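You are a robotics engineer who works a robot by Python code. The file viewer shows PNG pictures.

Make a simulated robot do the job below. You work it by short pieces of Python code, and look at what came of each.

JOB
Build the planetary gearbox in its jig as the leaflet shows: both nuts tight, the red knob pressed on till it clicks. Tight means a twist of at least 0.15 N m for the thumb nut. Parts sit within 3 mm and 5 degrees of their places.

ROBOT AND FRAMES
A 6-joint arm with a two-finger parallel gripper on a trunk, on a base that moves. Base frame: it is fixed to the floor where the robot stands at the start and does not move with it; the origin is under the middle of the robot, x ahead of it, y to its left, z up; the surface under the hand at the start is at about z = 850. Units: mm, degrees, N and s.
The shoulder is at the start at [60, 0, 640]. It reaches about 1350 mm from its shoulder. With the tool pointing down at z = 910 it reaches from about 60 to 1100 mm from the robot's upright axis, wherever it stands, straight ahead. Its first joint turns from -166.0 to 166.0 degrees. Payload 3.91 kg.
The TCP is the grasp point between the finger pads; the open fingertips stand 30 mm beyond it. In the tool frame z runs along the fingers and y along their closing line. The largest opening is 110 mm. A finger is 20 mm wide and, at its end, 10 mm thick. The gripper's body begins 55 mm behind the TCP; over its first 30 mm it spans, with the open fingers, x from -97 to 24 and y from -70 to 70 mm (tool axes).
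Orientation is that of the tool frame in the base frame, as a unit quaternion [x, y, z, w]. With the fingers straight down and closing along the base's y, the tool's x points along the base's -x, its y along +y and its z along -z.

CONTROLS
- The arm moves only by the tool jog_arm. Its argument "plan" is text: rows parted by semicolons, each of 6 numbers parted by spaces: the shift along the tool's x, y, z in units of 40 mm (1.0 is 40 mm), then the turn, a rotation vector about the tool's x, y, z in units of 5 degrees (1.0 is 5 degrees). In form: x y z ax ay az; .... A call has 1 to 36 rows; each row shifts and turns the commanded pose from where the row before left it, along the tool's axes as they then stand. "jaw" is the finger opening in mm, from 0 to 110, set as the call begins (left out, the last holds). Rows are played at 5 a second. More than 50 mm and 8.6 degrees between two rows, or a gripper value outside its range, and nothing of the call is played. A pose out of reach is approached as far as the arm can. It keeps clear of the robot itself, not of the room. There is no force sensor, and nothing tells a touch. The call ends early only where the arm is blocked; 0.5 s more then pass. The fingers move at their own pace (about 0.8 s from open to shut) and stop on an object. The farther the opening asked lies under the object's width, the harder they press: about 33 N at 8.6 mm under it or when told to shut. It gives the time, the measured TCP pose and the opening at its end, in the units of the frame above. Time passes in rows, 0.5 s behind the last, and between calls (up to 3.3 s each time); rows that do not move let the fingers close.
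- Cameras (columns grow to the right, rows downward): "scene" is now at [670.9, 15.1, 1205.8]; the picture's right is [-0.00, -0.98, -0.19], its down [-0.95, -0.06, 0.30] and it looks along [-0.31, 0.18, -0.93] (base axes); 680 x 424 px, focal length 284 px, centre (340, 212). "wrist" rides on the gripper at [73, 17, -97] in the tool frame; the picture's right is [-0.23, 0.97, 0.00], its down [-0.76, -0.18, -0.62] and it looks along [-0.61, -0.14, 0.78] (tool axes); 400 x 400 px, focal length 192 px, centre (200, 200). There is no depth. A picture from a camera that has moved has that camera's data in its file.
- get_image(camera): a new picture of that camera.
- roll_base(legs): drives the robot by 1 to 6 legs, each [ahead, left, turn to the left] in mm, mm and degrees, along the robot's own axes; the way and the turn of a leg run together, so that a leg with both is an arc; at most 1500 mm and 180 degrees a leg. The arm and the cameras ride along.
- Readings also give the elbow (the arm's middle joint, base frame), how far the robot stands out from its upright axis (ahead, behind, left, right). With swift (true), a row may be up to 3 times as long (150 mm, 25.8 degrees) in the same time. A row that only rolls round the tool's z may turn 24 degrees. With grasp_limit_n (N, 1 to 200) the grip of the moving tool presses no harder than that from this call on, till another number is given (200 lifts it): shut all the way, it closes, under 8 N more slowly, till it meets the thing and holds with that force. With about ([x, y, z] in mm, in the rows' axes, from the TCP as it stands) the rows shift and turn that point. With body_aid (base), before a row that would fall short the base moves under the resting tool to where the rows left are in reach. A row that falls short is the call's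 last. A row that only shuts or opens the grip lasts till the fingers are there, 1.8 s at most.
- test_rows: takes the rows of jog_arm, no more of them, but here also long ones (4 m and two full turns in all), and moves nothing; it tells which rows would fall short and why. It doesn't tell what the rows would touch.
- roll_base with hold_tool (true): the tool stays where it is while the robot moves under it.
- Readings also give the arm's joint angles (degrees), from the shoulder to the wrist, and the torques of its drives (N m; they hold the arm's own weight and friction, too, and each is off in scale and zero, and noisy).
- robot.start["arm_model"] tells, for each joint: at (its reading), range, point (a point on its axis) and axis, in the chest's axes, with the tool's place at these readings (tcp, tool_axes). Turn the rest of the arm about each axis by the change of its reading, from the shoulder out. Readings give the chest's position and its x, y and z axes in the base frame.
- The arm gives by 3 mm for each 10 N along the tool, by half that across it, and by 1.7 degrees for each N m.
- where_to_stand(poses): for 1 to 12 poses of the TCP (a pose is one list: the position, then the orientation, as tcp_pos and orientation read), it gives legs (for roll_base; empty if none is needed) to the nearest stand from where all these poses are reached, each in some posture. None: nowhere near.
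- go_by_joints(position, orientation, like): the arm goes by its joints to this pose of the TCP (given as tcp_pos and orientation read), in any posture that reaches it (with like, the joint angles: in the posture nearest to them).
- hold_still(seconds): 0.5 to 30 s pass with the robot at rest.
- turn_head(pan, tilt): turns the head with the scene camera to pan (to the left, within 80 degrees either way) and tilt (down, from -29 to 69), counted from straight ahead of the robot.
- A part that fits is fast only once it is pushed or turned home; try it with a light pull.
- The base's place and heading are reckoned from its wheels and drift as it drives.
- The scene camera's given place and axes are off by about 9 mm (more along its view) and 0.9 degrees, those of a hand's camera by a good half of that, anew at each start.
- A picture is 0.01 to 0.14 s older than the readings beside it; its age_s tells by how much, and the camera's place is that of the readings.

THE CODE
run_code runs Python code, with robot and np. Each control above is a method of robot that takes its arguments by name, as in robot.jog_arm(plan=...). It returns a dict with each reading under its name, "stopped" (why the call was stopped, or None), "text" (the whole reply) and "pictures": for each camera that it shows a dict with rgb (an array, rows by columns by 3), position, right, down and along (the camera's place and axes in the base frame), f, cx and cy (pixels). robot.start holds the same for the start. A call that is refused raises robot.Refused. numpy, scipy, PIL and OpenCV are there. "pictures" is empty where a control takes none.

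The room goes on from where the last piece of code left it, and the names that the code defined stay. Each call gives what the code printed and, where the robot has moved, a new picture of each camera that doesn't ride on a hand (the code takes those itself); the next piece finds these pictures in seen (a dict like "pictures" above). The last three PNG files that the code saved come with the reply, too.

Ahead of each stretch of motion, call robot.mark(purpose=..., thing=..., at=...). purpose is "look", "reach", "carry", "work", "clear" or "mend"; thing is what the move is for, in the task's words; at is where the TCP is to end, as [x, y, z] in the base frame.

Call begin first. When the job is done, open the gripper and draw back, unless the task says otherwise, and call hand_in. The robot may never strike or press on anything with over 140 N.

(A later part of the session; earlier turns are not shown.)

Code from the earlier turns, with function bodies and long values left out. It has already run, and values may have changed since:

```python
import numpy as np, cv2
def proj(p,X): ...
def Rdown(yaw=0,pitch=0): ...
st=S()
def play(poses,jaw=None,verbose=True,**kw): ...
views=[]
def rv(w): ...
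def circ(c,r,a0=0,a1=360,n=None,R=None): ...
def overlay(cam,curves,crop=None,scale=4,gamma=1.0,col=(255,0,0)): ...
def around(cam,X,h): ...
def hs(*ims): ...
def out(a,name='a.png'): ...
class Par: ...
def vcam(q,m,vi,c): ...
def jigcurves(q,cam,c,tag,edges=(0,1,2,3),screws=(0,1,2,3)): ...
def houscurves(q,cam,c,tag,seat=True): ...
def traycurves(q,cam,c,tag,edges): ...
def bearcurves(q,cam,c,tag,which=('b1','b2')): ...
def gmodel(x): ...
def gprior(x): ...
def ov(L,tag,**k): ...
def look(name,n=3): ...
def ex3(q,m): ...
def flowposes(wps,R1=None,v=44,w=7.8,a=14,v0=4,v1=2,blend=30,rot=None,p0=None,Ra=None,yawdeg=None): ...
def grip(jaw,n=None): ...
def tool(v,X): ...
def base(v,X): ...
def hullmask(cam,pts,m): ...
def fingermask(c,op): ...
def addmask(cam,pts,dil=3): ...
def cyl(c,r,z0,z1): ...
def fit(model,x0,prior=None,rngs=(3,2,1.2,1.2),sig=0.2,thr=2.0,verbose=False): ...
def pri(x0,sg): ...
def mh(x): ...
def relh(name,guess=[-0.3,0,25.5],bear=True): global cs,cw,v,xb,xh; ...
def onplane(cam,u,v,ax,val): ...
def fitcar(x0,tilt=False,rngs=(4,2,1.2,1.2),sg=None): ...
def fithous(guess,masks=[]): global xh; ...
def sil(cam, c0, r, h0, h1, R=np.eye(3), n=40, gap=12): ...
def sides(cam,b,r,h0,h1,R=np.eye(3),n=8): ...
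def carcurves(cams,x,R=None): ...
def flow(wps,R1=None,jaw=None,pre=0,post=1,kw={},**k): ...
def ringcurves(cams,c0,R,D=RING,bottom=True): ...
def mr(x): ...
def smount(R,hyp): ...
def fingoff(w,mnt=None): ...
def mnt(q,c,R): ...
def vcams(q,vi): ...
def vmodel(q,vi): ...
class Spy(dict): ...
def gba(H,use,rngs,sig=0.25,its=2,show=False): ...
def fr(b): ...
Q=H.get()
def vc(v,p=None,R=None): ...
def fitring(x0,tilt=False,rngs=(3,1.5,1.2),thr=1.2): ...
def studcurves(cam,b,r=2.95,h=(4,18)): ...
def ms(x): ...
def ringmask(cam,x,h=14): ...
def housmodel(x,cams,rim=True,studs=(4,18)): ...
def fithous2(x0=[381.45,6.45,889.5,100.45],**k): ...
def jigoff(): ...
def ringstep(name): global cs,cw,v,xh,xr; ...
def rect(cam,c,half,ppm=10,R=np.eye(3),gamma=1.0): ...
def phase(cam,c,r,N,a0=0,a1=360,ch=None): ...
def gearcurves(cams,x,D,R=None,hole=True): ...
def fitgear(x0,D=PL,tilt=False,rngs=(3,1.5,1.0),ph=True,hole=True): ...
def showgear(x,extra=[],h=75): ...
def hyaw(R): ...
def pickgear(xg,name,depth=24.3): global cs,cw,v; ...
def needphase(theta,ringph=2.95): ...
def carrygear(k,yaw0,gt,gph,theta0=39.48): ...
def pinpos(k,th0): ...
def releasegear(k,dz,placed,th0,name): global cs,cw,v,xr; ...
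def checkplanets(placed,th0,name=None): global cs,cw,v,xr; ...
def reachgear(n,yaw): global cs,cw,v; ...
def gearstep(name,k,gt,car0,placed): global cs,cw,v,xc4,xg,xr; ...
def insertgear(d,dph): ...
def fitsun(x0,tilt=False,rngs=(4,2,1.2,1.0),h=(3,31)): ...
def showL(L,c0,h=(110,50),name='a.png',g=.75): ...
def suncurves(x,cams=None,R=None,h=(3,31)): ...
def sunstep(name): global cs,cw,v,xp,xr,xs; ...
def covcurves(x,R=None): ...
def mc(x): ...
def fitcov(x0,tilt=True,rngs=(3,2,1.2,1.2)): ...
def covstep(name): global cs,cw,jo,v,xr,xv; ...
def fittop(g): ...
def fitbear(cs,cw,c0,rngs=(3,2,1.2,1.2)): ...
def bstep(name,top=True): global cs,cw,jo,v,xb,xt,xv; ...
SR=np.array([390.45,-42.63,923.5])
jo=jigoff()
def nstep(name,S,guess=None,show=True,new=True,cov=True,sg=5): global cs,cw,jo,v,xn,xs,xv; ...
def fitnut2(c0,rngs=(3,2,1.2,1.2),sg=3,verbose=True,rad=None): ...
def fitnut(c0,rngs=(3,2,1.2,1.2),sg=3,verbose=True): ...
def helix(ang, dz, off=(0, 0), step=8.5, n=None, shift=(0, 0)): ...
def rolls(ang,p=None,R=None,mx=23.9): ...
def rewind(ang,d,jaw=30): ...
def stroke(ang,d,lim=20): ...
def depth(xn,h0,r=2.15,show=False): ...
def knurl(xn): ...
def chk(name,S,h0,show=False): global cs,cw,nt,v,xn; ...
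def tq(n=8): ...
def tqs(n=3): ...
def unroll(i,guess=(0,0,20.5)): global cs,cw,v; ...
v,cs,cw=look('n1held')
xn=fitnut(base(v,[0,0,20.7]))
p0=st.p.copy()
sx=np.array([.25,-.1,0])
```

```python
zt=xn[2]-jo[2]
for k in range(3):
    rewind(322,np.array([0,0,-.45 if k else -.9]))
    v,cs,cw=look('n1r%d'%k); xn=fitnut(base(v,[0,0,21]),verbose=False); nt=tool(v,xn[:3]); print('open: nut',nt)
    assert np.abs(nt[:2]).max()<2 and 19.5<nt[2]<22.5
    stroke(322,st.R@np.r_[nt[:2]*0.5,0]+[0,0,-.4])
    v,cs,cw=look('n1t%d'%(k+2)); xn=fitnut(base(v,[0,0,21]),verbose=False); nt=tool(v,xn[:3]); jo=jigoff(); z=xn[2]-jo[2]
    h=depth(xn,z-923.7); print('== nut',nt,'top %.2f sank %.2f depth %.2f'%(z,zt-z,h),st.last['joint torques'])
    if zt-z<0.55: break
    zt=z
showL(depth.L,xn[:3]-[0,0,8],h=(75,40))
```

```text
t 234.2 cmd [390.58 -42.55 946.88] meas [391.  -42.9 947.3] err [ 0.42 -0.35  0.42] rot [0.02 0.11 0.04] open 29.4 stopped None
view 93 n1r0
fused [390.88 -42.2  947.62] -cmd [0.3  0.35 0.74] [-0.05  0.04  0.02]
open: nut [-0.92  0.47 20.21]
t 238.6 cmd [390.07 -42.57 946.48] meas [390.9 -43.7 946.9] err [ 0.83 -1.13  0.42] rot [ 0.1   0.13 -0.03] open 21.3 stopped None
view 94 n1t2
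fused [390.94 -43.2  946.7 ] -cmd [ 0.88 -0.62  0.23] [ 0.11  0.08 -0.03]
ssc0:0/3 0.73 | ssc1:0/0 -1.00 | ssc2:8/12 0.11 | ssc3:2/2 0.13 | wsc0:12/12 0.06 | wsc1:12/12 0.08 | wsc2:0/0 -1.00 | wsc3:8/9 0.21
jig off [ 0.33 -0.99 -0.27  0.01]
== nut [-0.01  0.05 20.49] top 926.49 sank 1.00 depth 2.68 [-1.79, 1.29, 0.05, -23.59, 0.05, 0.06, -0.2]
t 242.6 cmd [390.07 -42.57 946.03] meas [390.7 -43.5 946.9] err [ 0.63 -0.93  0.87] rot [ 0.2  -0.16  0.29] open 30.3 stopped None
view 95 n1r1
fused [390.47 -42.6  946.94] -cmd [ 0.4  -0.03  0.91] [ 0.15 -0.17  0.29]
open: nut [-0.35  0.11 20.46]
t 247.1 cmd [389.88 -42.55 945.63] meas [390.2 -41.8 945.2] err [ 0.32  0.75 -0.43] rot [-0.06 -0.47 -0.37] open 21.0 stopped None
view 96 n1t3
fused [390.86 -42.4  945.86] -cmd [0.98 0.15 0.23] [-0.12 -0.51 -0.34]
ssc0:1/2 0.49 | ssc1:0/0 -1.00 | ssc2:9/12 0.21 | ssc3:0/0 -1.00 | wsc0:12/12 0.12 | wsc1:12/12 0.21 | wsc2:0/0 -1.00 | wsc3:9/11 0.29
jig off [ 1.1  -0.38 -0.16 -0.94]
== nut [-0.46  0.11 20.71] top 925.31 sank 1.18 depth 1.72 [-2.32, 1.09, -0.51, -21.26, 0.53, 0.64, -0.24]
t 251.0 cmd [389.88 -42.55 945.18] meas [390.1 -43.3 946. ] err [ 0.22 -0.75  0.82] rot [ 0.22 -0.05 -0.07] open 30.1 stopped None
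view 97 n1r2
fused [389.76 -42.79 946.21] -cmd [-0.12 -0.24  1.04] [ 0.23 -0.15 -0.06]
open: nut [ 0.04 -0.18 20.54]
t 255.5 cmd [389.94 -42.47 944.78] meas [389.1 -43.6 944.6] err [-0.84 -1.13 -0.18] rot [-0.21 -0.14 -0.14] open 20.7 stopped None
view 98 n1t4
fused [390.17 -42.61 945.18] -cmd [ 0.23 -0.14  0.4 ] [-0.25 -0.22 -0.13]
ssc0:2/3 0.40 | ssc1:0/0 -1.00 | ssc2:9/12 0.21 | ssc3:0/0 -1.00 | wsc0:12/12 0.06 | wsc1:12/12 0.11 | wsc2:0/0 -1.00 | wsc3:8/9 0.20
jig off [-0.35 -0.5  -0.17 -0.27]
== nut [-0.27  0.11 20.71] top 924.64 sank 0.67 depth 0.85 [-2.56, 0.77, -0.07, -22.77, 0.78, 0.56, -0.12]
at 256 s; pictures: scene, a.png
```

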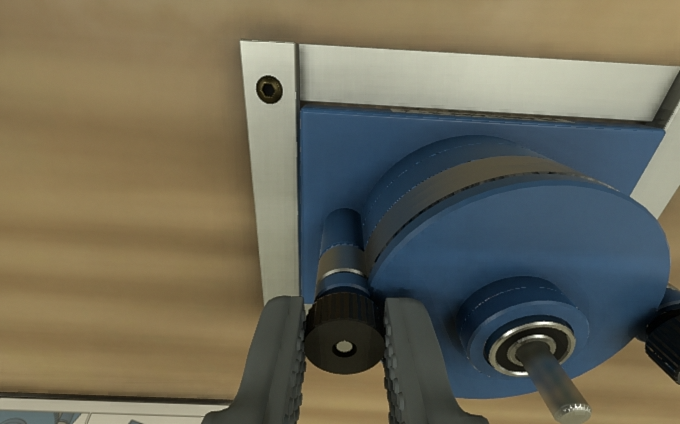

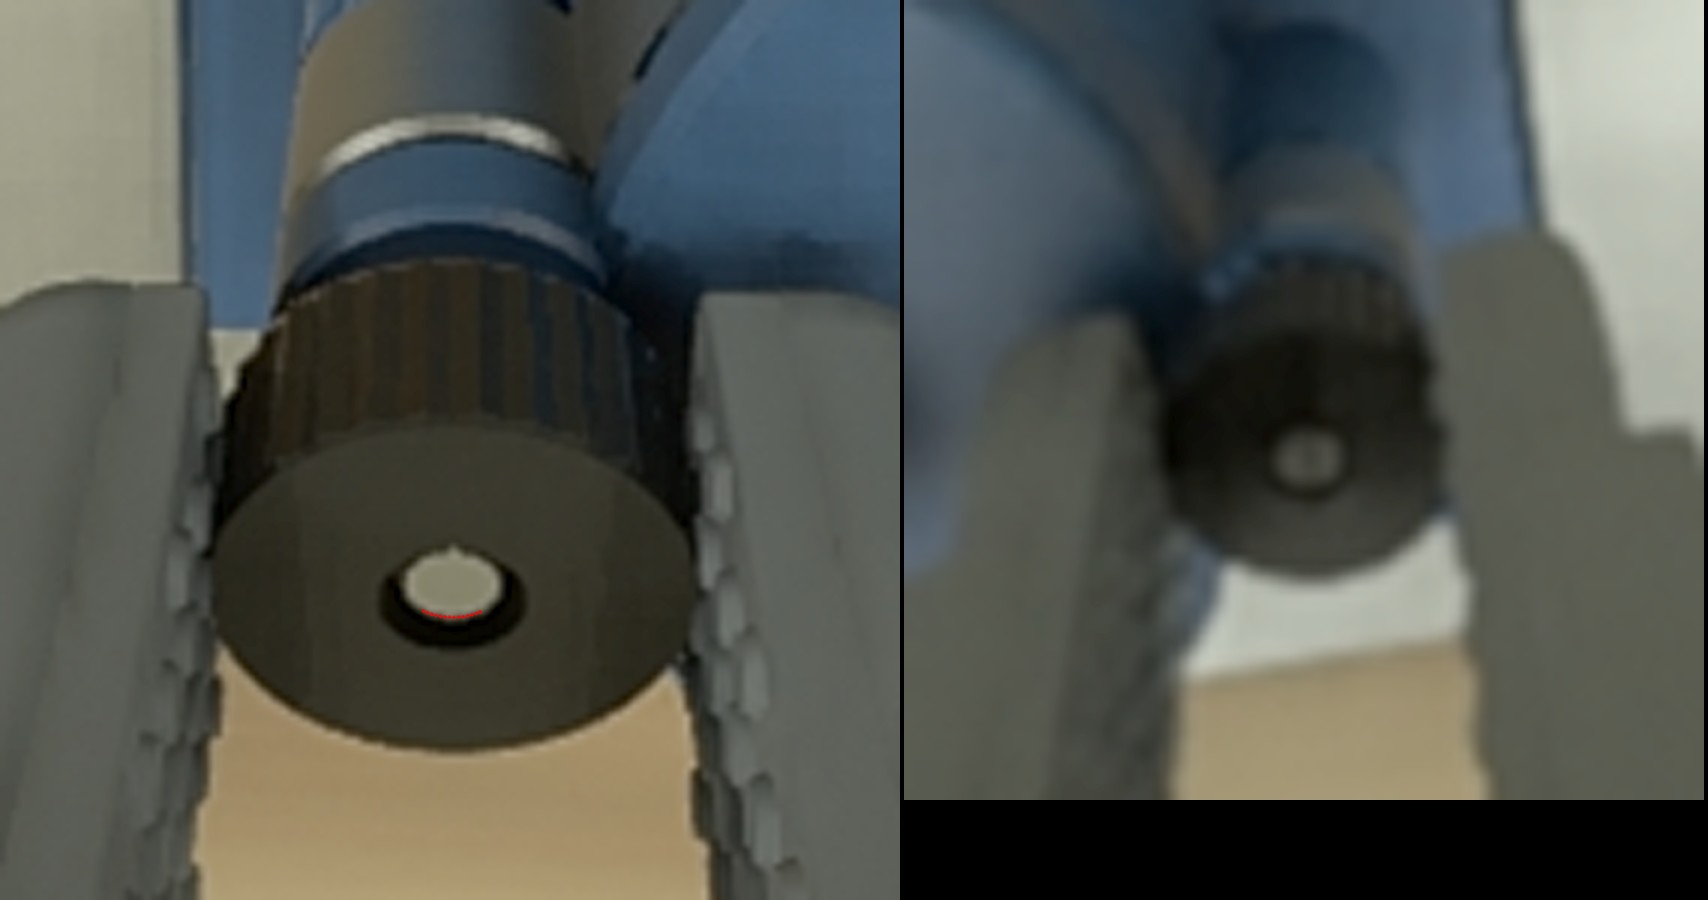

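```python
rewind(310,np.array([0,0,-.4]))
h0=chk('n1r5',SR,.85); i0=len(views)-1
stroke(190,st.R@np.r_[nt[:2]*0.5,0]+[0,0,-.3],lim=200)
h=chk('n1t5a',SR,h0-.5)
p,R=st.p,st.R
play([(p,R@rv([0,0,a])) for a in(10,20,28,35,40)])
h=chk('n1t5b',SR,h-.05)
keep=(v,cs,cw); out(np.vstack([unroll(i) for i in range(i0,len(views))]),'a.png'); v,cs,cw=keep
```

```text
t 259.5 cmd [389.94 -42.47 944.38] meas [389.1 -43.2 944.7] err [-0.84 -0.73  0.32] rot [ 0.07 -0.14  0.17] open 29.8 stopped None
view 99 n1r5
fused [390.11 -42.12 945.35] -cmd [0.17 0.35 0.97] [-0.05 -0.23  0.18]
J6 -150.4 tq [-2.71, 1.56, 0.24, -21.52, 0.21, 0.11, -0.1] nut [-0.25  0.05 20.65] depth 0.86 knurl (30, -0.52)
t 262.6 cmd [389.82 -42.42 944.08] meas [388.8 -43.4 944.3] err [-1.02 -0.98  0.22] rot [ 0.12 -0.3   0.12] open 20.7 stopped None
view 100 n1t5a
fused [389.87 -42.44 945.03] -cmd [ 0.05 -0.02  0.95] [ 0.16 -0.24  0.12]
J6 39.4 tq [-2.21, 0.72, -0.58, -21.26, -0.17, 0.23, 0.03] nut [-0.44  0.03 20.9 ] depth 0.39 knurl (30, -2.83)
t 264.0 cmd [389.82 -42.42 944.08] meas [389.2 -43.1 944.3] err [-0.62 -0.68  0.22] rot [0.08 0.08 0.16] open 20.8 stopped None
view 101 n1t5b
fused [390.07 -42.1  944.42] -cmd [0.25 0.33 0.35] [0.07 0.08 0.22]
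J6 79.5 tq [-2.0, 0.91, -0.3, -22.25, 0.08, -0.02, -0.03] nut [-0.64  0.04 20.97] depth 0.39 knurl (27, 5.12)
99 n1r5 yaw 143.18 cmd 143.00 (30, -0.52)
100 n1t5a yaw -46.88 cmd -47.00 (30, -2.83)
101 n1t5b yaw -86.78 cmd -87.00 (27, 5.12)
at 264 s; pictures: scene, a.png
```

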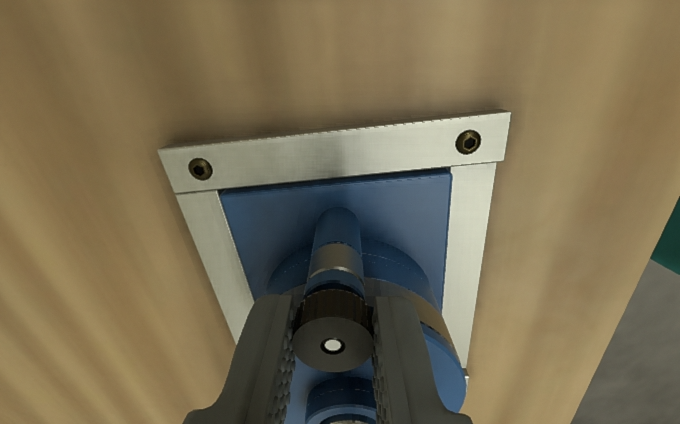

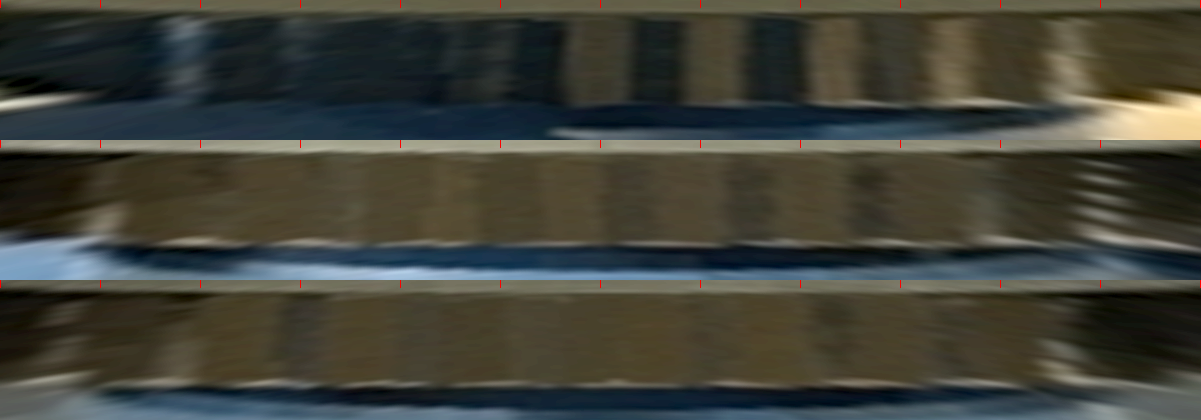

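```python
p,R=st.p,st.R
play([(p,R@rv([0,0,a])) for a in(3,6.5,10)])
h=chk('n1t5c',SR,.35)
keep=(v,cs,cw); out(np.vstack([unroll(i) for i in range(i0,len(views))]),'a.png'); v,cs,cw=keep
ims=[]
for i in (81,83,100,101,102):
    v=views[i]; cs,cw=vc(v); y=fitnut(base(v,[0,0,20.7]),verbose=False); ims.append(overlay(cs,[],around(cs,y[:3],16),scale=11,gamma=.7))
v,cs,cw=keep; out(hs(*ims),'b.png')
```

```text
t 265.0 cmd [389.82 -42.42 944.08] meas [390.7 -42.3 944.6] err [0.88 0.12 0.52] rot [-0.    0.    0.19] open 20.8 stopped None
view 102 n1t5c
fused [390.82 -41.81 945.08] -cmd [1.   0.61 1.  ] [ 0.07 -0.01  0.19]
J6 89.6 tq [-1.77, 1.69, -0.47, -21.66, 0.08, 0.2, -0.04] nut [-0.77  0.02 20.93] depth 0.36 knurl (44, -3.76)
99 n1r5 yaw 143.18 cmd 143.00 (30, -0.52)
100 n1t5a yaw -46.88 cmd -47.00 (30, -2.83)
101 n1t5b yaw -86.78 cmd -87.00 (27, 5.12)
102 n1t5c yaw -96.81 cmd -97.00 (44, -3.76)
at 265 s; pictures: scene, a.png, b.png
```

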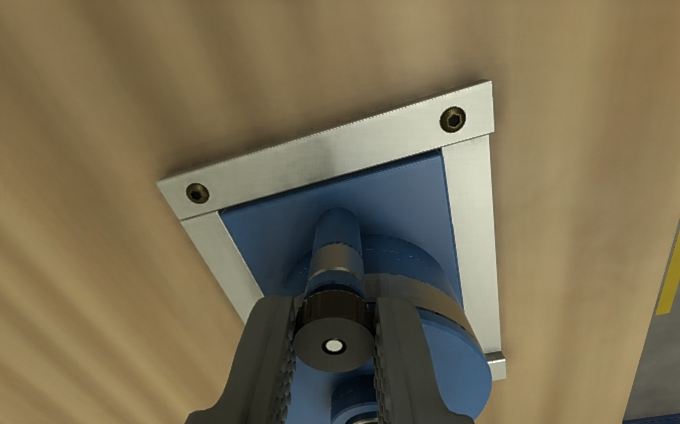

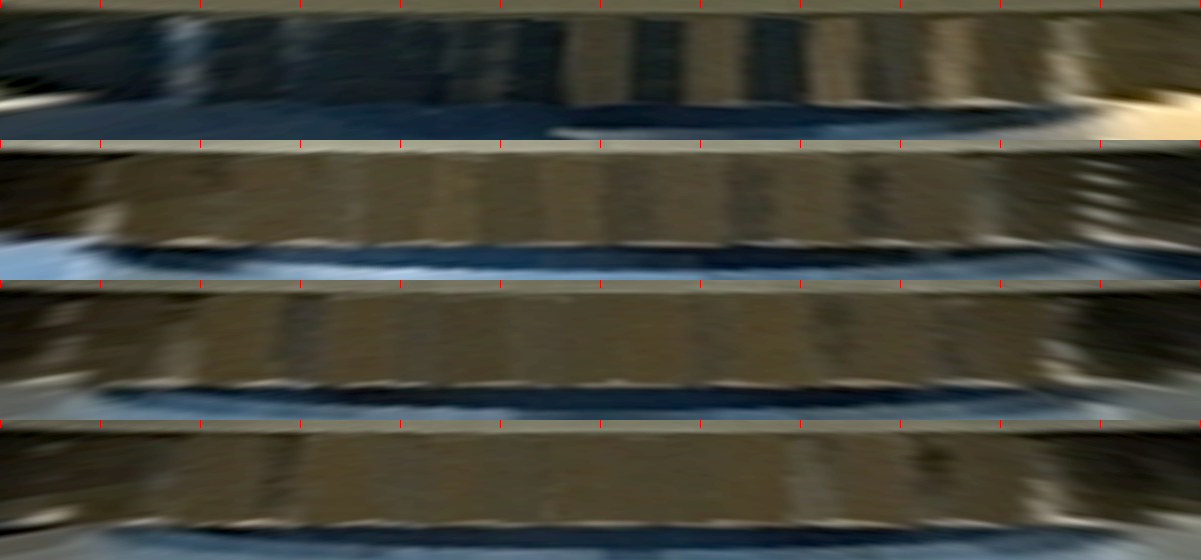

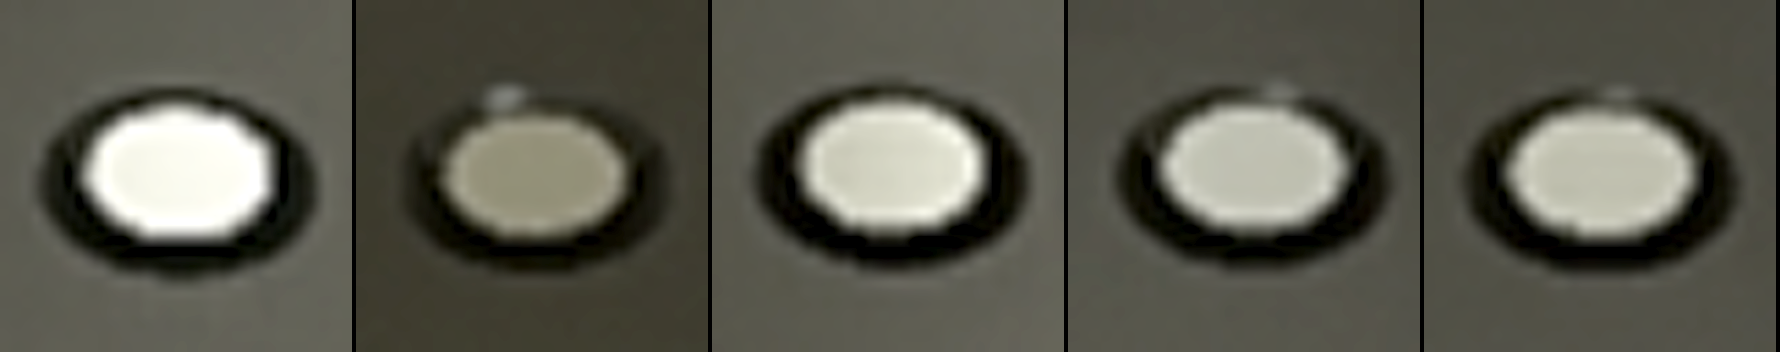

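```python
def trueyaw(i):
    global v,cs,cw
    v=views[i]; cs,cw=vc(v); o=[]
    for cam,k in((cs,'s'),(cw,'w')):
        def mk(x):
            q=dict(jig=np.r_[Q['jig'][:3]+x[:3],Q['jig'][3]+x[3],Q['jig'][4:]]); return jigcurves(q,cam,k,k)
        try:
            x=fit(mk,[0,0,0,0],pri([0,0,0,0],[1.5,1.5,1,2]),rngs=(4,2,1.2,1.2)); o.append('%s %.2f(%.2f)'%(k,((hyaw(v['R'])-hyaw(v['cR'])+180)%360-180)-x[3],fit.sd[3]))
        except Exception as e: o.append(str(e))
    print(i,v['name'],'yaw %.0f'%hyaw(v['cR']),'read %.2f'%((hyaw(v['R'])-hyaw(v['cR'])+180)%360-180),o,'tq',v['r']['joint torques'][-1],'J6',v['r']['joint angles'][-1],'open',v['open'])
v,cs,cw=look('n1t5d'); keep=(v,cs,cw)
for i in list(range(70,86))+list(range(91,104)): trueyaw(i)
v,cs,cw=keep
```

```text
view 103 n1t5d
fused [390.82 -41.81 945.08] -cmd [1.   0.61 1.  ] [ 0.07 -0.01  0.19]
70 n2d yaw 168 read 0.18 ['s 0.20(0.01)', 'w 0.22(0.03)'] tq -0.05 J6 -158.1 open 20.9
71 n2t1 yaw -138 read 0.21 ['s 0.42(0.03)', 'w 0.40(0.02)'] tq -0.38 J6 147.9 open 20.9
72 n2r1 yaw 170 read 0.44 ['s 0.04(0.02)', 'w 0.00(0.03)'] tq 0.07 J6 -160.4 open 30.2
73 n2t2 yaw -144 read -0.21 ['s -0.04(0.05)', 'w 0.17(0.02)'] tq -0.2 J6 154.4 open 20.5
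74 n2r2 yaw 170 read 0.29 ['s 0.34(0.02)', 'w 0.28(0.03)'] tq -0.27 J6 -160.1 open 29.7
75 n2t3 yaw -144 read 0.11 ['s 0.62(0.05)', 'w 0.93(0.02)'] tq -0.21 J6 154.3 open 21.0
76 n2r3 yaw 170 read 0.31 ['s 0.09(0.02)', 'w 0.15(0.03)'] tq -0.1 J6 -160.3 open 30.0
77 n2t4a yaw 13 read -0.07 ['s 0.22(0.02)', 'w 0.26(0.02)'] tq -0.22 J6 -2.9 open 20.8
78 n2t4b yaw -144 read 0.03 ['s 0.68(0.05)', 'w 0.67(0.02)'] tq -0.21 J6 154.4 open 20.8
79 n2r4 yaw 170 read 0.00 ['s 0.05(0.02)', 'w 0.08(0.02)'] tq -0.22 J6 -160.0 open 29.7
80 n2t5a yaw 66 read -0.33 ['s 0.30(0.02)', 'w 0.39(0.02)'] tq -0.18 J6 -55.5 open 20.9
81 n2t5 yaw -39 read -0.30 ['s -0.14(0.08)', 'w 0.32(0.03)'] tq -0.11 J6 49.6 open 20.9
82 n2t5 yaw -144 read 0.44 ['s 0.65(0.05)', 'w 0.76(0.02)'] tq -0.02 J6 154.0 open 20.9
83 n2tight yaw -154 read 0.75 ['s 1.45(0.05)', 'w 1.37(0.02)'] tq 0.06 J6 163.5 open 20.4
84 n2tight2 yaw -154 read 0.40 ['s 0.18(0.06)', 'w 0.30(0.02)'] tq 0.06 J6 163.5 open 20.4
85 n2rel yaw -154 read 0.24 ['s 0.17(0.04)', 'w 0.34(0.02)'] tq -0.16 J6 164.0 open 35.5
91 n1b yaw 155 read -0.12 ['s -0.03(0.07)', 'w -0.13(0.03)'] tq -0.34 J6 -162.1 open 20.7
92 n1t1 yaw -167 read -0.19 ['s -0.14(0.03)', 'w 0.29(0.02)'] tq -0.2 J6 159.9 open 20.7
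93 n1r0 yaw 155 read 0.02 ['s -0.42(0.06)', 'w -0.81(0.03)'] tq -0.05 J6 -162.2 open 29.4
94 n1t2 yaw -167 read -0.03 ['s -0.39(0.03)', 'w -0.06(0.02)'] tq -0.2 J6 159.6 open 21.3
95 n1r1 yaw 155 read 0.29 ['s 0.32(0.05)', 'w -0.03(0.03)'] tq -0.26 J6 -162.8 open 30.3
96 n1t3 yaw -167 read -0.34 ['s 0.46(0.03)', 'w 0.66(0.02)'] tq -0.24 J6 160.1 open 21.0
97 n1r2 yaw 155 read -0.06 ['s -0.42(0.07)', 'w -0.73(0.03)'] tq -0.14 J6 -162.6 open 30.1
98 n1t4 yaw -167 read -0.13 ['s 0.33(0.03)', 'w 0.12(0.02)'] tq -0.12 J6 160.1 open 20.7
99 n1r5 yaw 143 read 0.18 ['s -0.12(0.06)', 'w -0.06(0.03)'] tq -0.1 J6 -150.4 open 29.8
100 n1t5a yaw -47 read 0.12 ['s 0.68(0.02)', 'w 0.66(0.19)'] tq 0.03 J6 39.4 open 20.7
101 n1t5b yaw -87 read 0.22 ['s 0.95(0.03)', 'w 0.93(0.10)'] tq -0.03 J6 79.5 open 20.8
102 n1t5c yaw -97 read 0.19 ['s 0.56(0.02)', 'w 0.78(0.02)'] tq -0.04 J6 89.6 open 20.8
103 n1t5d yaw -97 read 0.19 ['s 0.58(0.02)', 'w 0.78(0.02)'] tq -0.04 J6 89.6 open 20.8
at 265 s; pictures: none, as the robot has not moved
```

```python
keep=(v,cs,cw); ims=[]
K0=np.array([381.5,470,876.])
for i in (2,3,10,13,14,37,55,56,63,86):
    c1,c2=vc(views[i])
    for c in(c1,c2):
        z=(K0-c['position'])@c['along']; u=proj(c,K0-[0,0,8]); H,W=c['rgb'].shape[:2]
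        if z>0 and 25<u[0]<W-25 and 25<u[1]<H-25:
            h=int(c['f']*26/z); a=overlay(c,[],around(c,K0-[0,0,8],h),scale=180/h,gamma=.7)
            a=np.pad(a,((0,max(0,360-a.shape[0])),(0,max(0,360-a.shape[1])),(0,0)))[:360,:360].copy(); cv2.putText(a,'%d%s'%(i,'s' if c is c1 else 'w'),(5,25),0,.9,(255,255,0),2); ims.append(a)
while len(ims)%5: ims.append(ims[0]*0)
out(np.vstack([hs(*ims[k:k+5]) for k in range(0,len(ims),5)]),'a.png')
c1,c2=vc(views[0]); out(overlay(c1,[],scale=2.6,gamma=1),'b.png')
v,cs,cw=keep
import os; print([f for f in os.listdir('.') if f.endswith('png')])
```

```text
['s0.png', 'a.png', 'c.png', 'w0.png', 'b.png']
at 265 s; pictures: a.png, b.png
```

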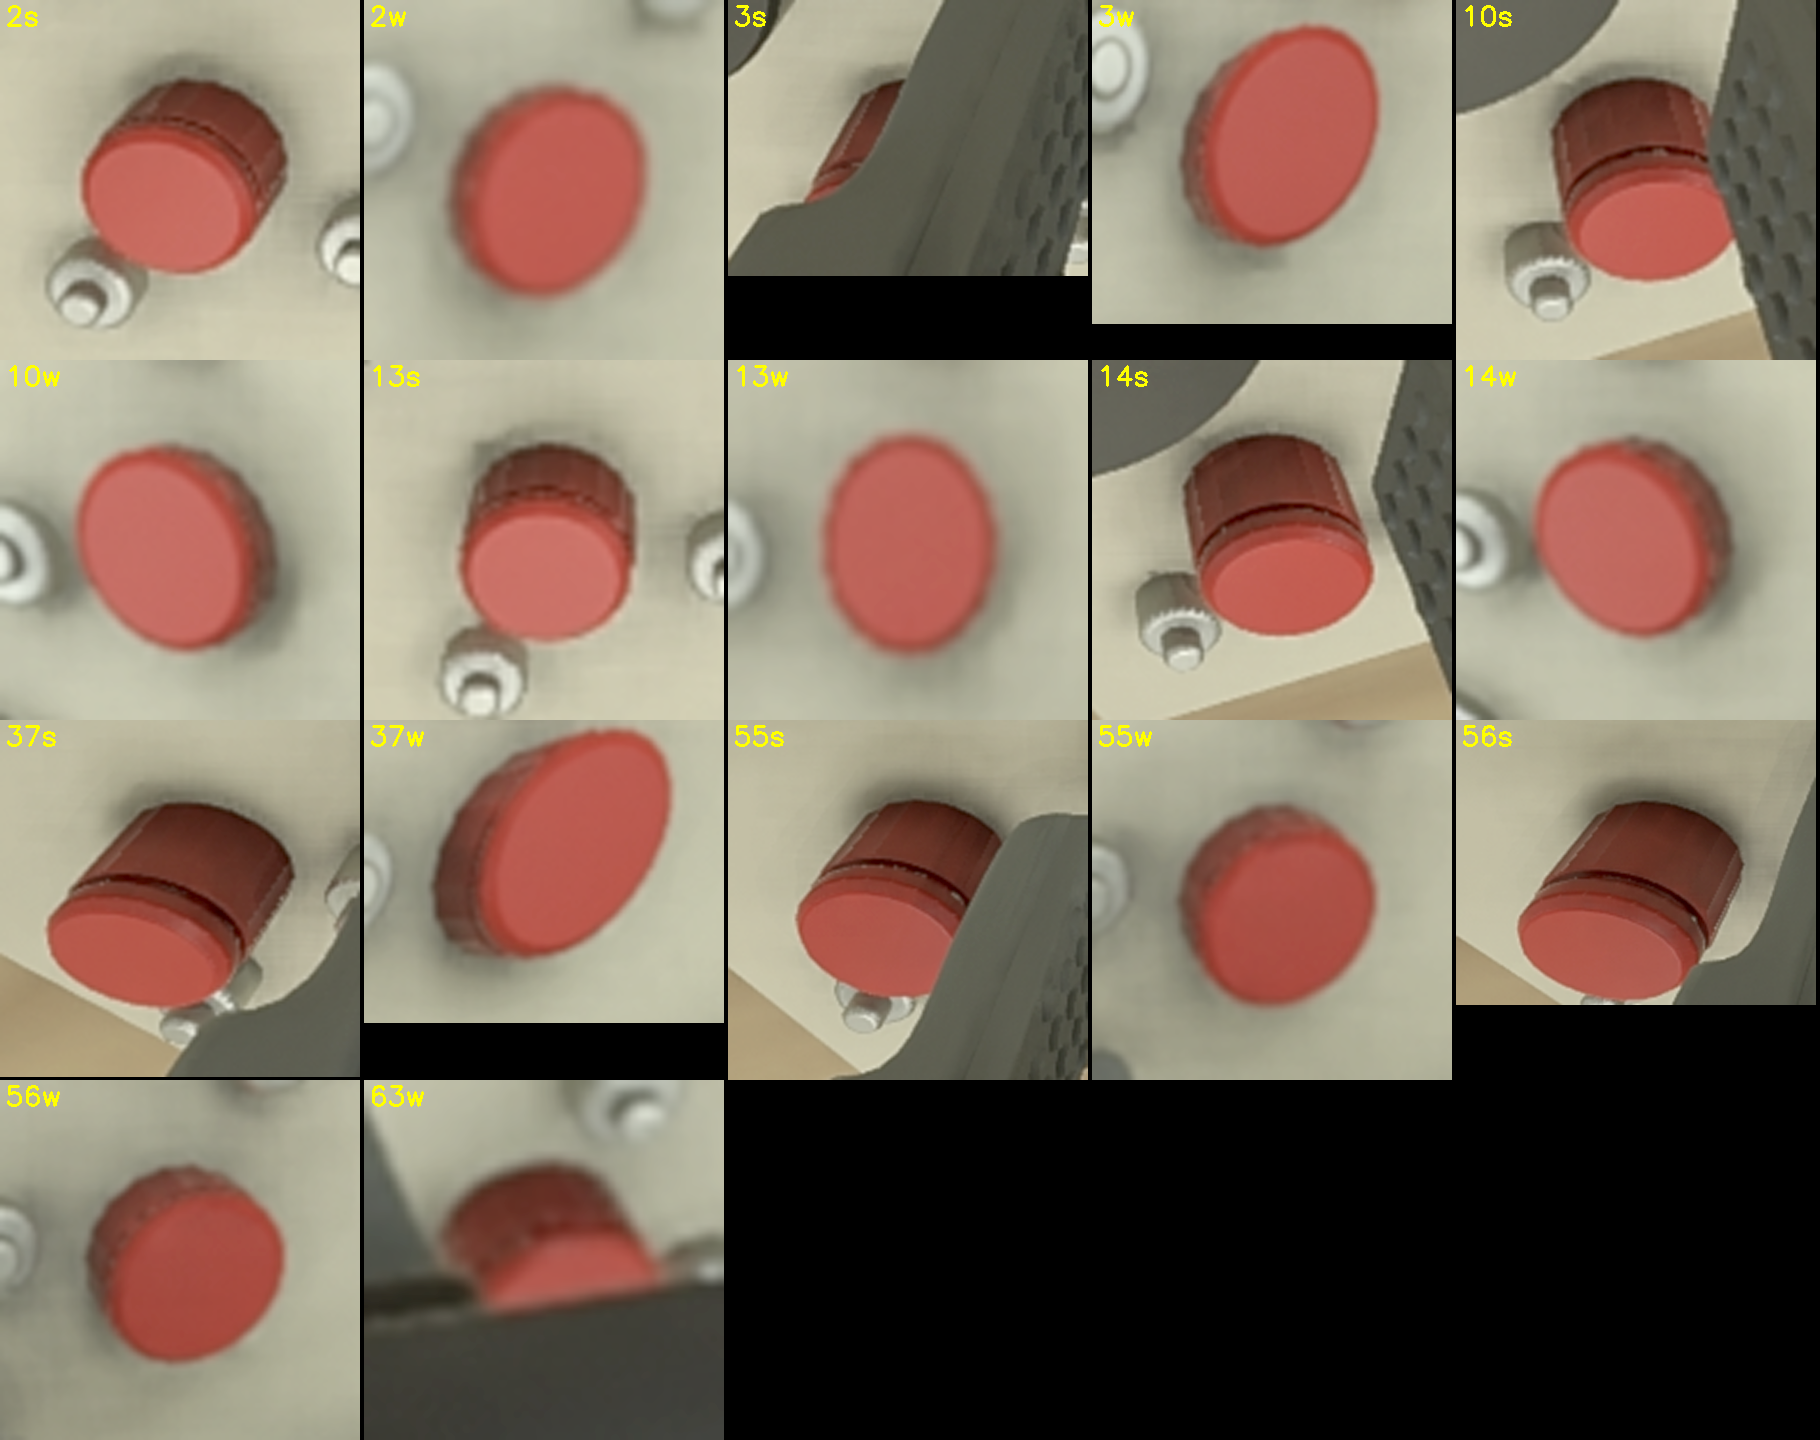

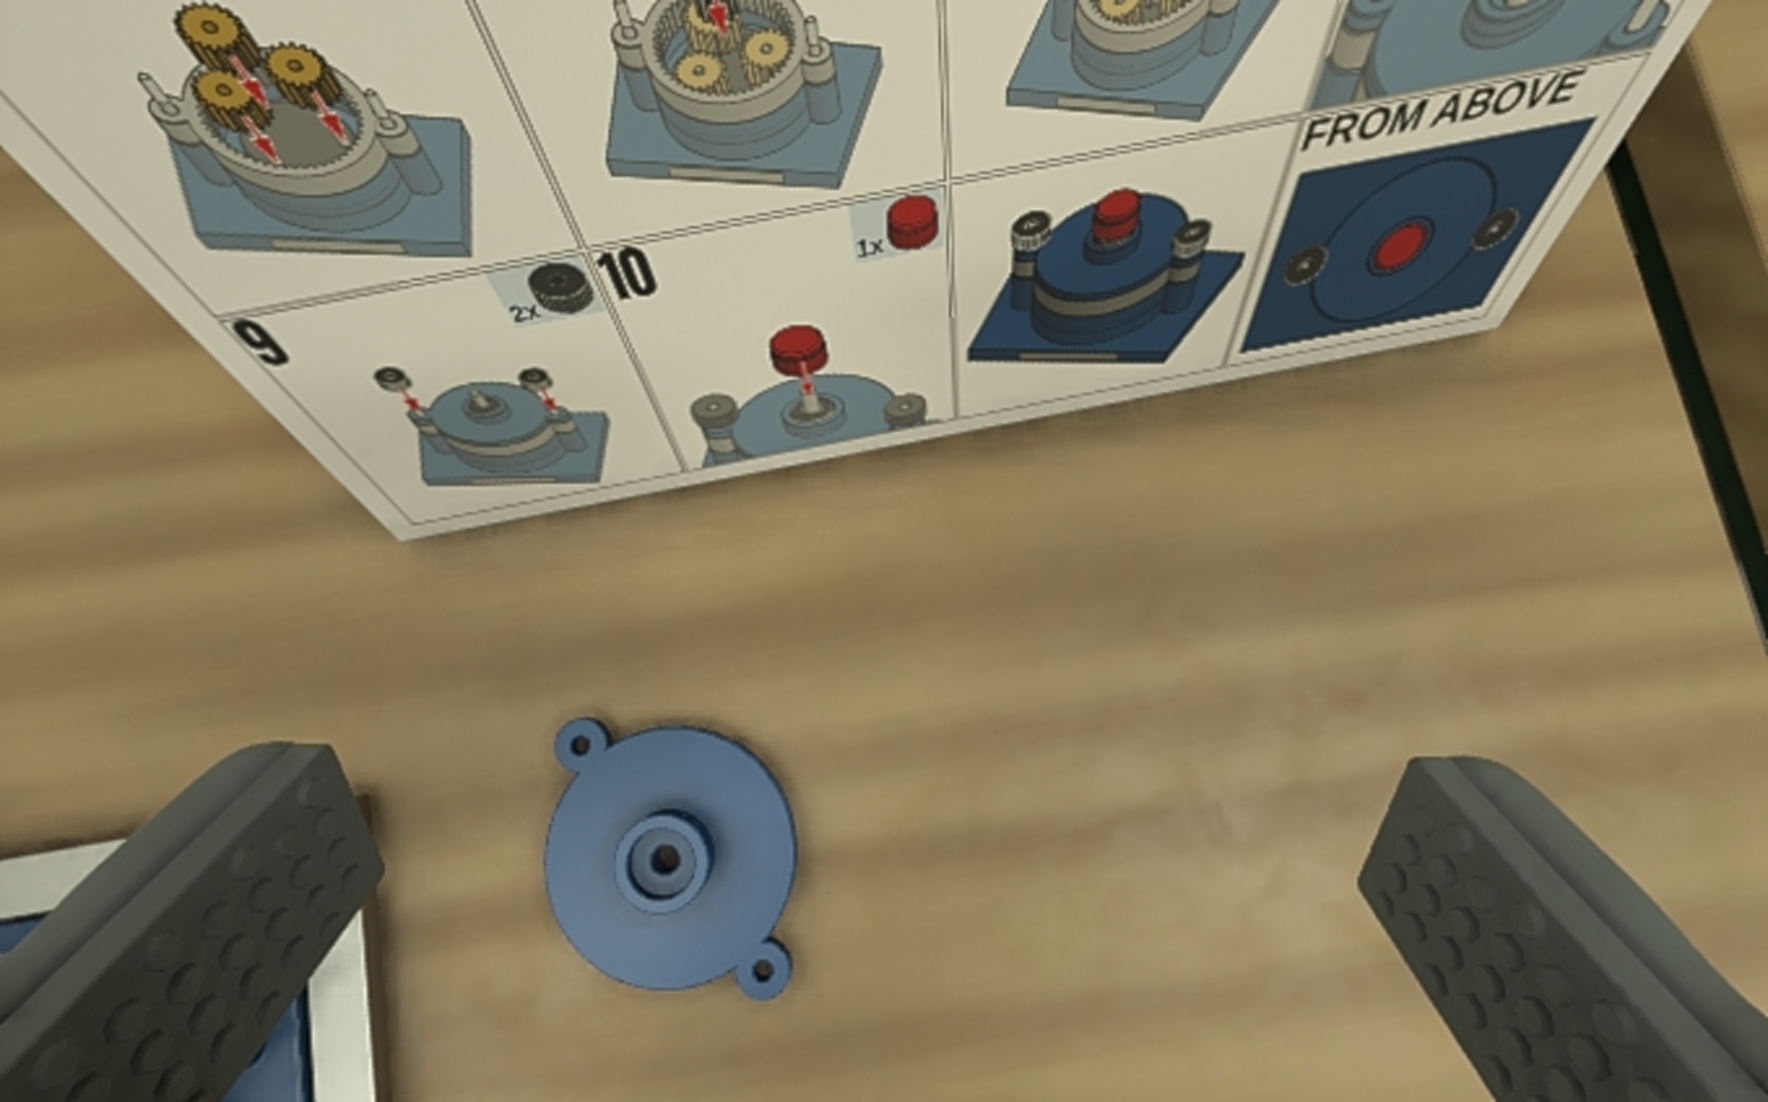

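```python
keep=(v,cs,cw)
def far(c,b,r,half=60,n=14,near=False):
    d=b[:2]-c['position'][:2]; a=np.degrees(np.arctan2(d[1],d[0]))+(180 if near else 0); return circ(b,r,a-half,a+half,n)
def knobcurves(x,c,k):
    # x: top centre, flat radius, outer radius, body radius, height, chamfer drop
    L=[(c,far(c,x[:3],x[3],60,14,near=True),0,k+'flat'),(c,far(c,x[:3]-[0,0,x[7]],x[4],75,18),0,k+'rim')]
    if k=='s': L+=[(c,far(c,x[:3]-[0,0,x[6]],x[5],70,16,near=True),0,k+'bot')]+[(c,cu,0,k+'side') for cu in sides(c,x[:3],x[5],-x[6]+2,-6)]
    return L
ims=[]
for i in (2,10,13,14,56):
    v=views[i]; cs,cw=vc(v); x0=np.array([381.5,470,878,11,12.3,12.5,18.5,1.])
    mk=lambda x:knobcurves(x,cs,'s')+knobcurves(x,cw,'w')[1:]
    x=fit(mk,x0,pri(x0,[3,3,3,1,1,1,3,.3]),rngs=(5,3,2,1.2,1.2),verbose=True,thr=1.2); print(i,x)
    z=(K0-cs['position'])@cs['along']; h=int(cs['f']*22/z); ims.append(overlay(cs,[l[1] for l in mk(x) if l[0] is cs],around(cs,K0-[0,0,7],h),scale=185/h,gamma=.7))
out(hs(*ims),'a.png'); v,cs,cw=keep
```

```text
sflat:14/14 0.07 | srim:17/18 0.09 | sbot:16/16 0.12 | sside:8/8 0.06 | sside:8/8 0.06 | wrim:18/18 0.03
2 [382.76 469.02 877.19  10.59  12.16  12.68  15.94   0.98]
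sflat:11/11 0.04 | srim:14/14 0.17 | sbot:14/14 0.12 | sside:8/8 0.11 | sside:0/0 -1.00 | wrim:18/18 0.07
10 [382.13 469.11 877.28  10.85  11.78  12.79  16.33   0.7 ]
sflat:14/14 0.10 | srim:18/18 0.10 | sbot:16/16 0.06 | sside:8/8 0.07 | sside:8/8 0.07 | wrim:18/18 0.12
13 [381.65 469.16 877.89  10.59  12.41  12.69  15.82   1.25]
sflat:12/14 0.07 | srim:17/18 0.20 | sbot:16/16 0.09 | sside:8/8 0.03 | sside:8/8 0.03 | wrim:18/18 0.13
14 [381.31 469.47 875.53  10.55  11.71  12.71  16.2    0.41]
sflat:10/10 0.08 | srim:2/3 0.10 | sbot:13/16 0.19 | sside:8/8 0.05 | sside:0/0 -1.00 | wrim:18/18 0.10
56 [381.98 469.35 876.56  10.35  11.97  12.71  16.38   0.92]
at 265 s; pictures: a.png
```

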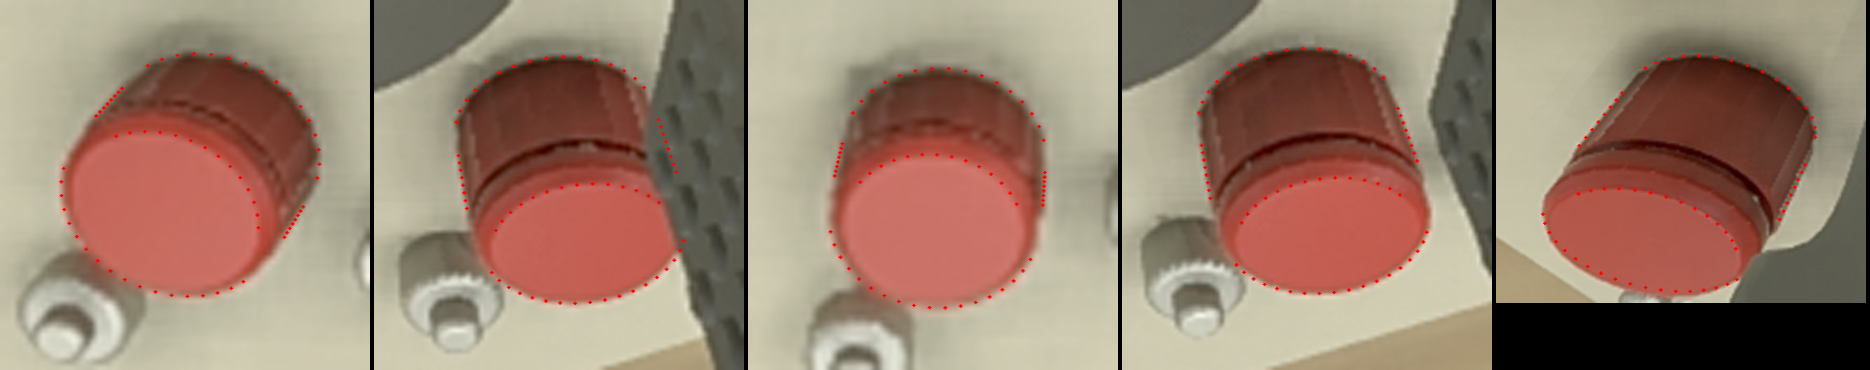

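```python
robot.mark(purpose='clear',thing='second thumb nut',at=[390,-42,985])
r=play([(st.p,st.R)],jaw=37)
v,cs,cw=look('n1rel'); keep=(v,cs,cw); trueyaw(len(views)-1); xn=fitnut(base(v,nt),verbose=False); print('depth',depth(xn,.35))
K0=np.array([381.9,469.2,876.6])
robot.mark(purpose='reach',thing='red knob',at=[381.9,469.2,895.5])
wps=[[389.8,-42.4,998],[K0[0]-.8,K0[1]-.3,975],[K0[0]-.8,K0[1]-.3,915]]
kw=dict(blend=[20,45],rot=(40,30)); print(np.round([p for p,_ in flowposes(wps,Rdown(-82),**kw)[:6]],1))
flow(wps,Rdown(-82),post=2,**kw)
KP=np.array([10.55,12.1,12.7,16.2,.9])
def fitknob(c0,rngs=(4,2,1.2,1.2),sg=4,free=False,verbose=True):
    yw=hyaw(v['R']); x0=np.r_[c0[:3],KP,KW]
    def mk(x):
        return [(cs,circ(x[:3],x[3],yw-60,yw+60,16),0,'!flat'),(cs,circ(x[:3]-[0,0,x[7]],x[4],yw+115,yw+245,18),0,'!rim'),(cs,circ(x[:3]-[0,0,x[6]],x[5],yw-50,yw+50,16),0,'!bot'),
                (cw,circ(x[:3]-[0,0,x[7]],x[8],yw-45,yw+55,16),0,'!wrim'),(cw,circ(x[:3]-[0,0,x[6]],x[9],yw+135,yw+235,16),0,'!wbot')]
    x=fit(mk,x0,pri(x0,[sg]*3+([.2,.2,.2,.3,.05,.3,.3] if free else [.02]*7)),rngs=rngs,verbose=verbose,thr=1.0); fitknob.L=mk(x); return x
KW=np.array([12.1,12.7])
v,cs,cw=look('k'); xk=fitknob(K0,free=True); print(xk,tool(v,xk[:3]))
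showL(fitknob.L,xk[:3]-[0,0,6],h=(70,40))
```

```text
t 265.6 cmd [389.82 -42.42 944.08] meas [390.3 -42.9 945. ] err [ 0.48 -0.48  0.92] rot [-0.08  0.09 -0.29] open 36.7 stopped None
view 104 n1rel
fused [390.59 -42.84 944.89] -cmd [ 0.76 -0.42  0.81] [ 0.04  0.04 -0.29]
104 n1rel yaw -97 read -0.29 ['s -0.33(0.02)', 'w -0.26(0.02)'] tq -0.08 J6 90.0 open 36.7
depth 0.3718286427114081
[[389.8 -42.4 954.5]
 [389.8 -42.4 977.9]
 [389.4 -18.2 996.9]
 [388.7  24.3 995. ]
 [387.9  66.7 993.1]
 [387.2 109.1 991.2]]
t 270.2 cmd [381.1 468.9 915. ] meas [383.  468.6 915.7] err [ 1.9 -0.3  0.7] rot [ 0.1  -0.24 -0.13] open 36.7 stopped None
view 105 k
fused [383.67 469.2  915.99] -cmd [2.57 0.3  0.99] [ 0.15 -0.17 -0.08]
!flat:11/13 0.10 | !rim:16/18 0.20 | !bot:15/16 0.13 | !wrim:16/16 0.08 | !wbot:16/16 0.07
[382.13 469.48 877.3   10.64  11.82  12.81  16.25   0.9   11.93  12.41] [ 0.4  -1.62 38.69]
at 270 s; pictures: scene, a.png
```

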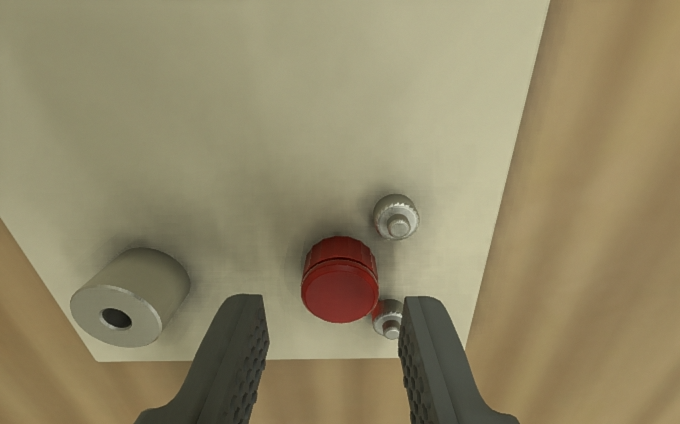

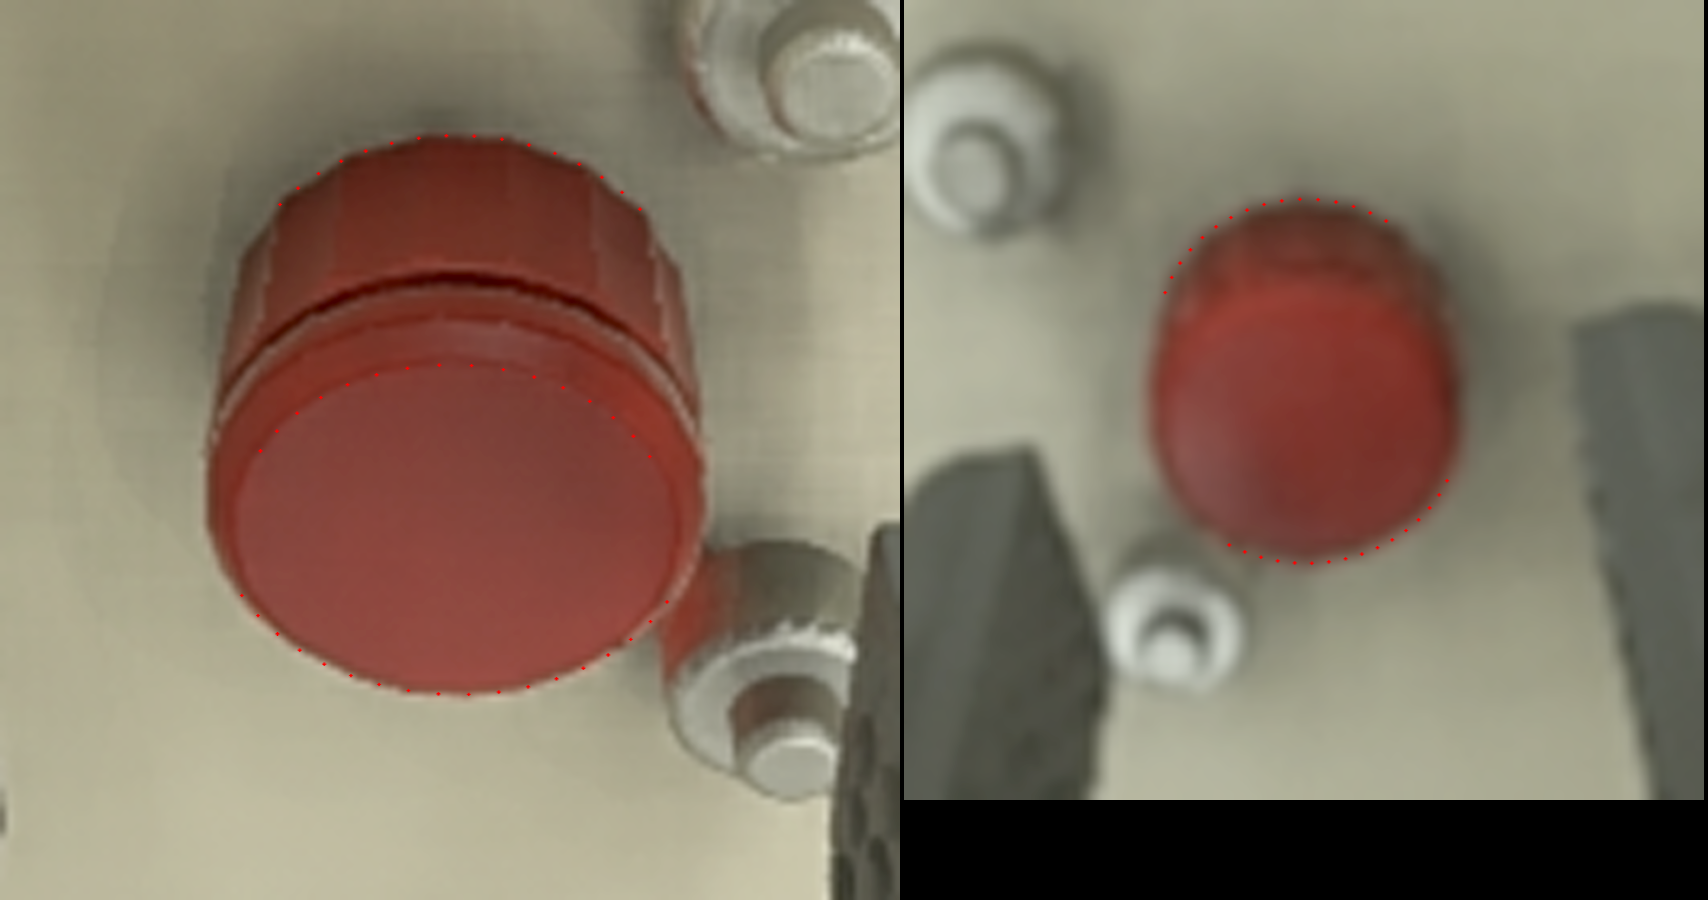

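```python
KP=xk[3:8].copy(); KW=xk[8:10].copy()
print([tool(v,np.r_[s,865.]) for s in((367.3,445.7),(359,490))])
d=np.array([-.8,.1,-19.7]); p1=st.p+d
flow([st.p+[d[0],d[1],-7],p1],blend=6,a=6,v0=4,v1=1.5,jaw=33,post=1)
v,cs,cw=look('kpre'); xk=fitknob(base(v,[0,0,19])); kt=tool(v,xk[:3]); print(kt)
assert np.abs(kt[:2]).max()<2.5
grip(0,200)
v,cs,cw=look('kheld'); xk=fitknob(base(v,[kt[0],0,kt[2]])); kt=tool(v,xk[:3]); print(kt)
showL(fitknob.L,xk[:3]-[0,0,6],h=(75,40))
```

```text
[array([-21.13, -19.63,  50.88]), array([ 23.89, -21.74,  50.97])]
t 271.1 cmd [380.3 469.  895.3] meas [381.1 468.8 896.3] err [ 0.8 -0.2  1. ] rot [ 0.01 -0.16 -0.13] open 32.8 stopped None
view 106 kpre
fused [381.67 468.75 896.37] -cmd [ 1.37 -0.25  1.07] [ 0.08 -0.13 -0.11]
!flat:16/16 0.15 | !rim:7/17 0.64 | !bot:14/16 0.27 | !wrim:16/16 0.29 | !wbot:16/16 0.15
[ 0.76 -0.43 20.72]
t 271.6 cmd [380.3 469.  895.3] meas [381.2 468.7 896.1] err [ 0.9 -0.3  0.8] rot [-0.09  0.08 -0.13] open 24.5 stopped None
view 107 kheld
fused [381.73 468.6  896.19] -cmd [ 1.43 -0.4   0.89] [ 0.01 -0.02 -0.11]
!flat:15/16 0.10 | !rim:4/9 0.61 | !bot:14/16 0.20 | !wrim:14/16 0.28 | !wbot:16/16 0.18
[ 0.79 -0.05 19.26]
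at 272 s; pictures: scene, a.png
```

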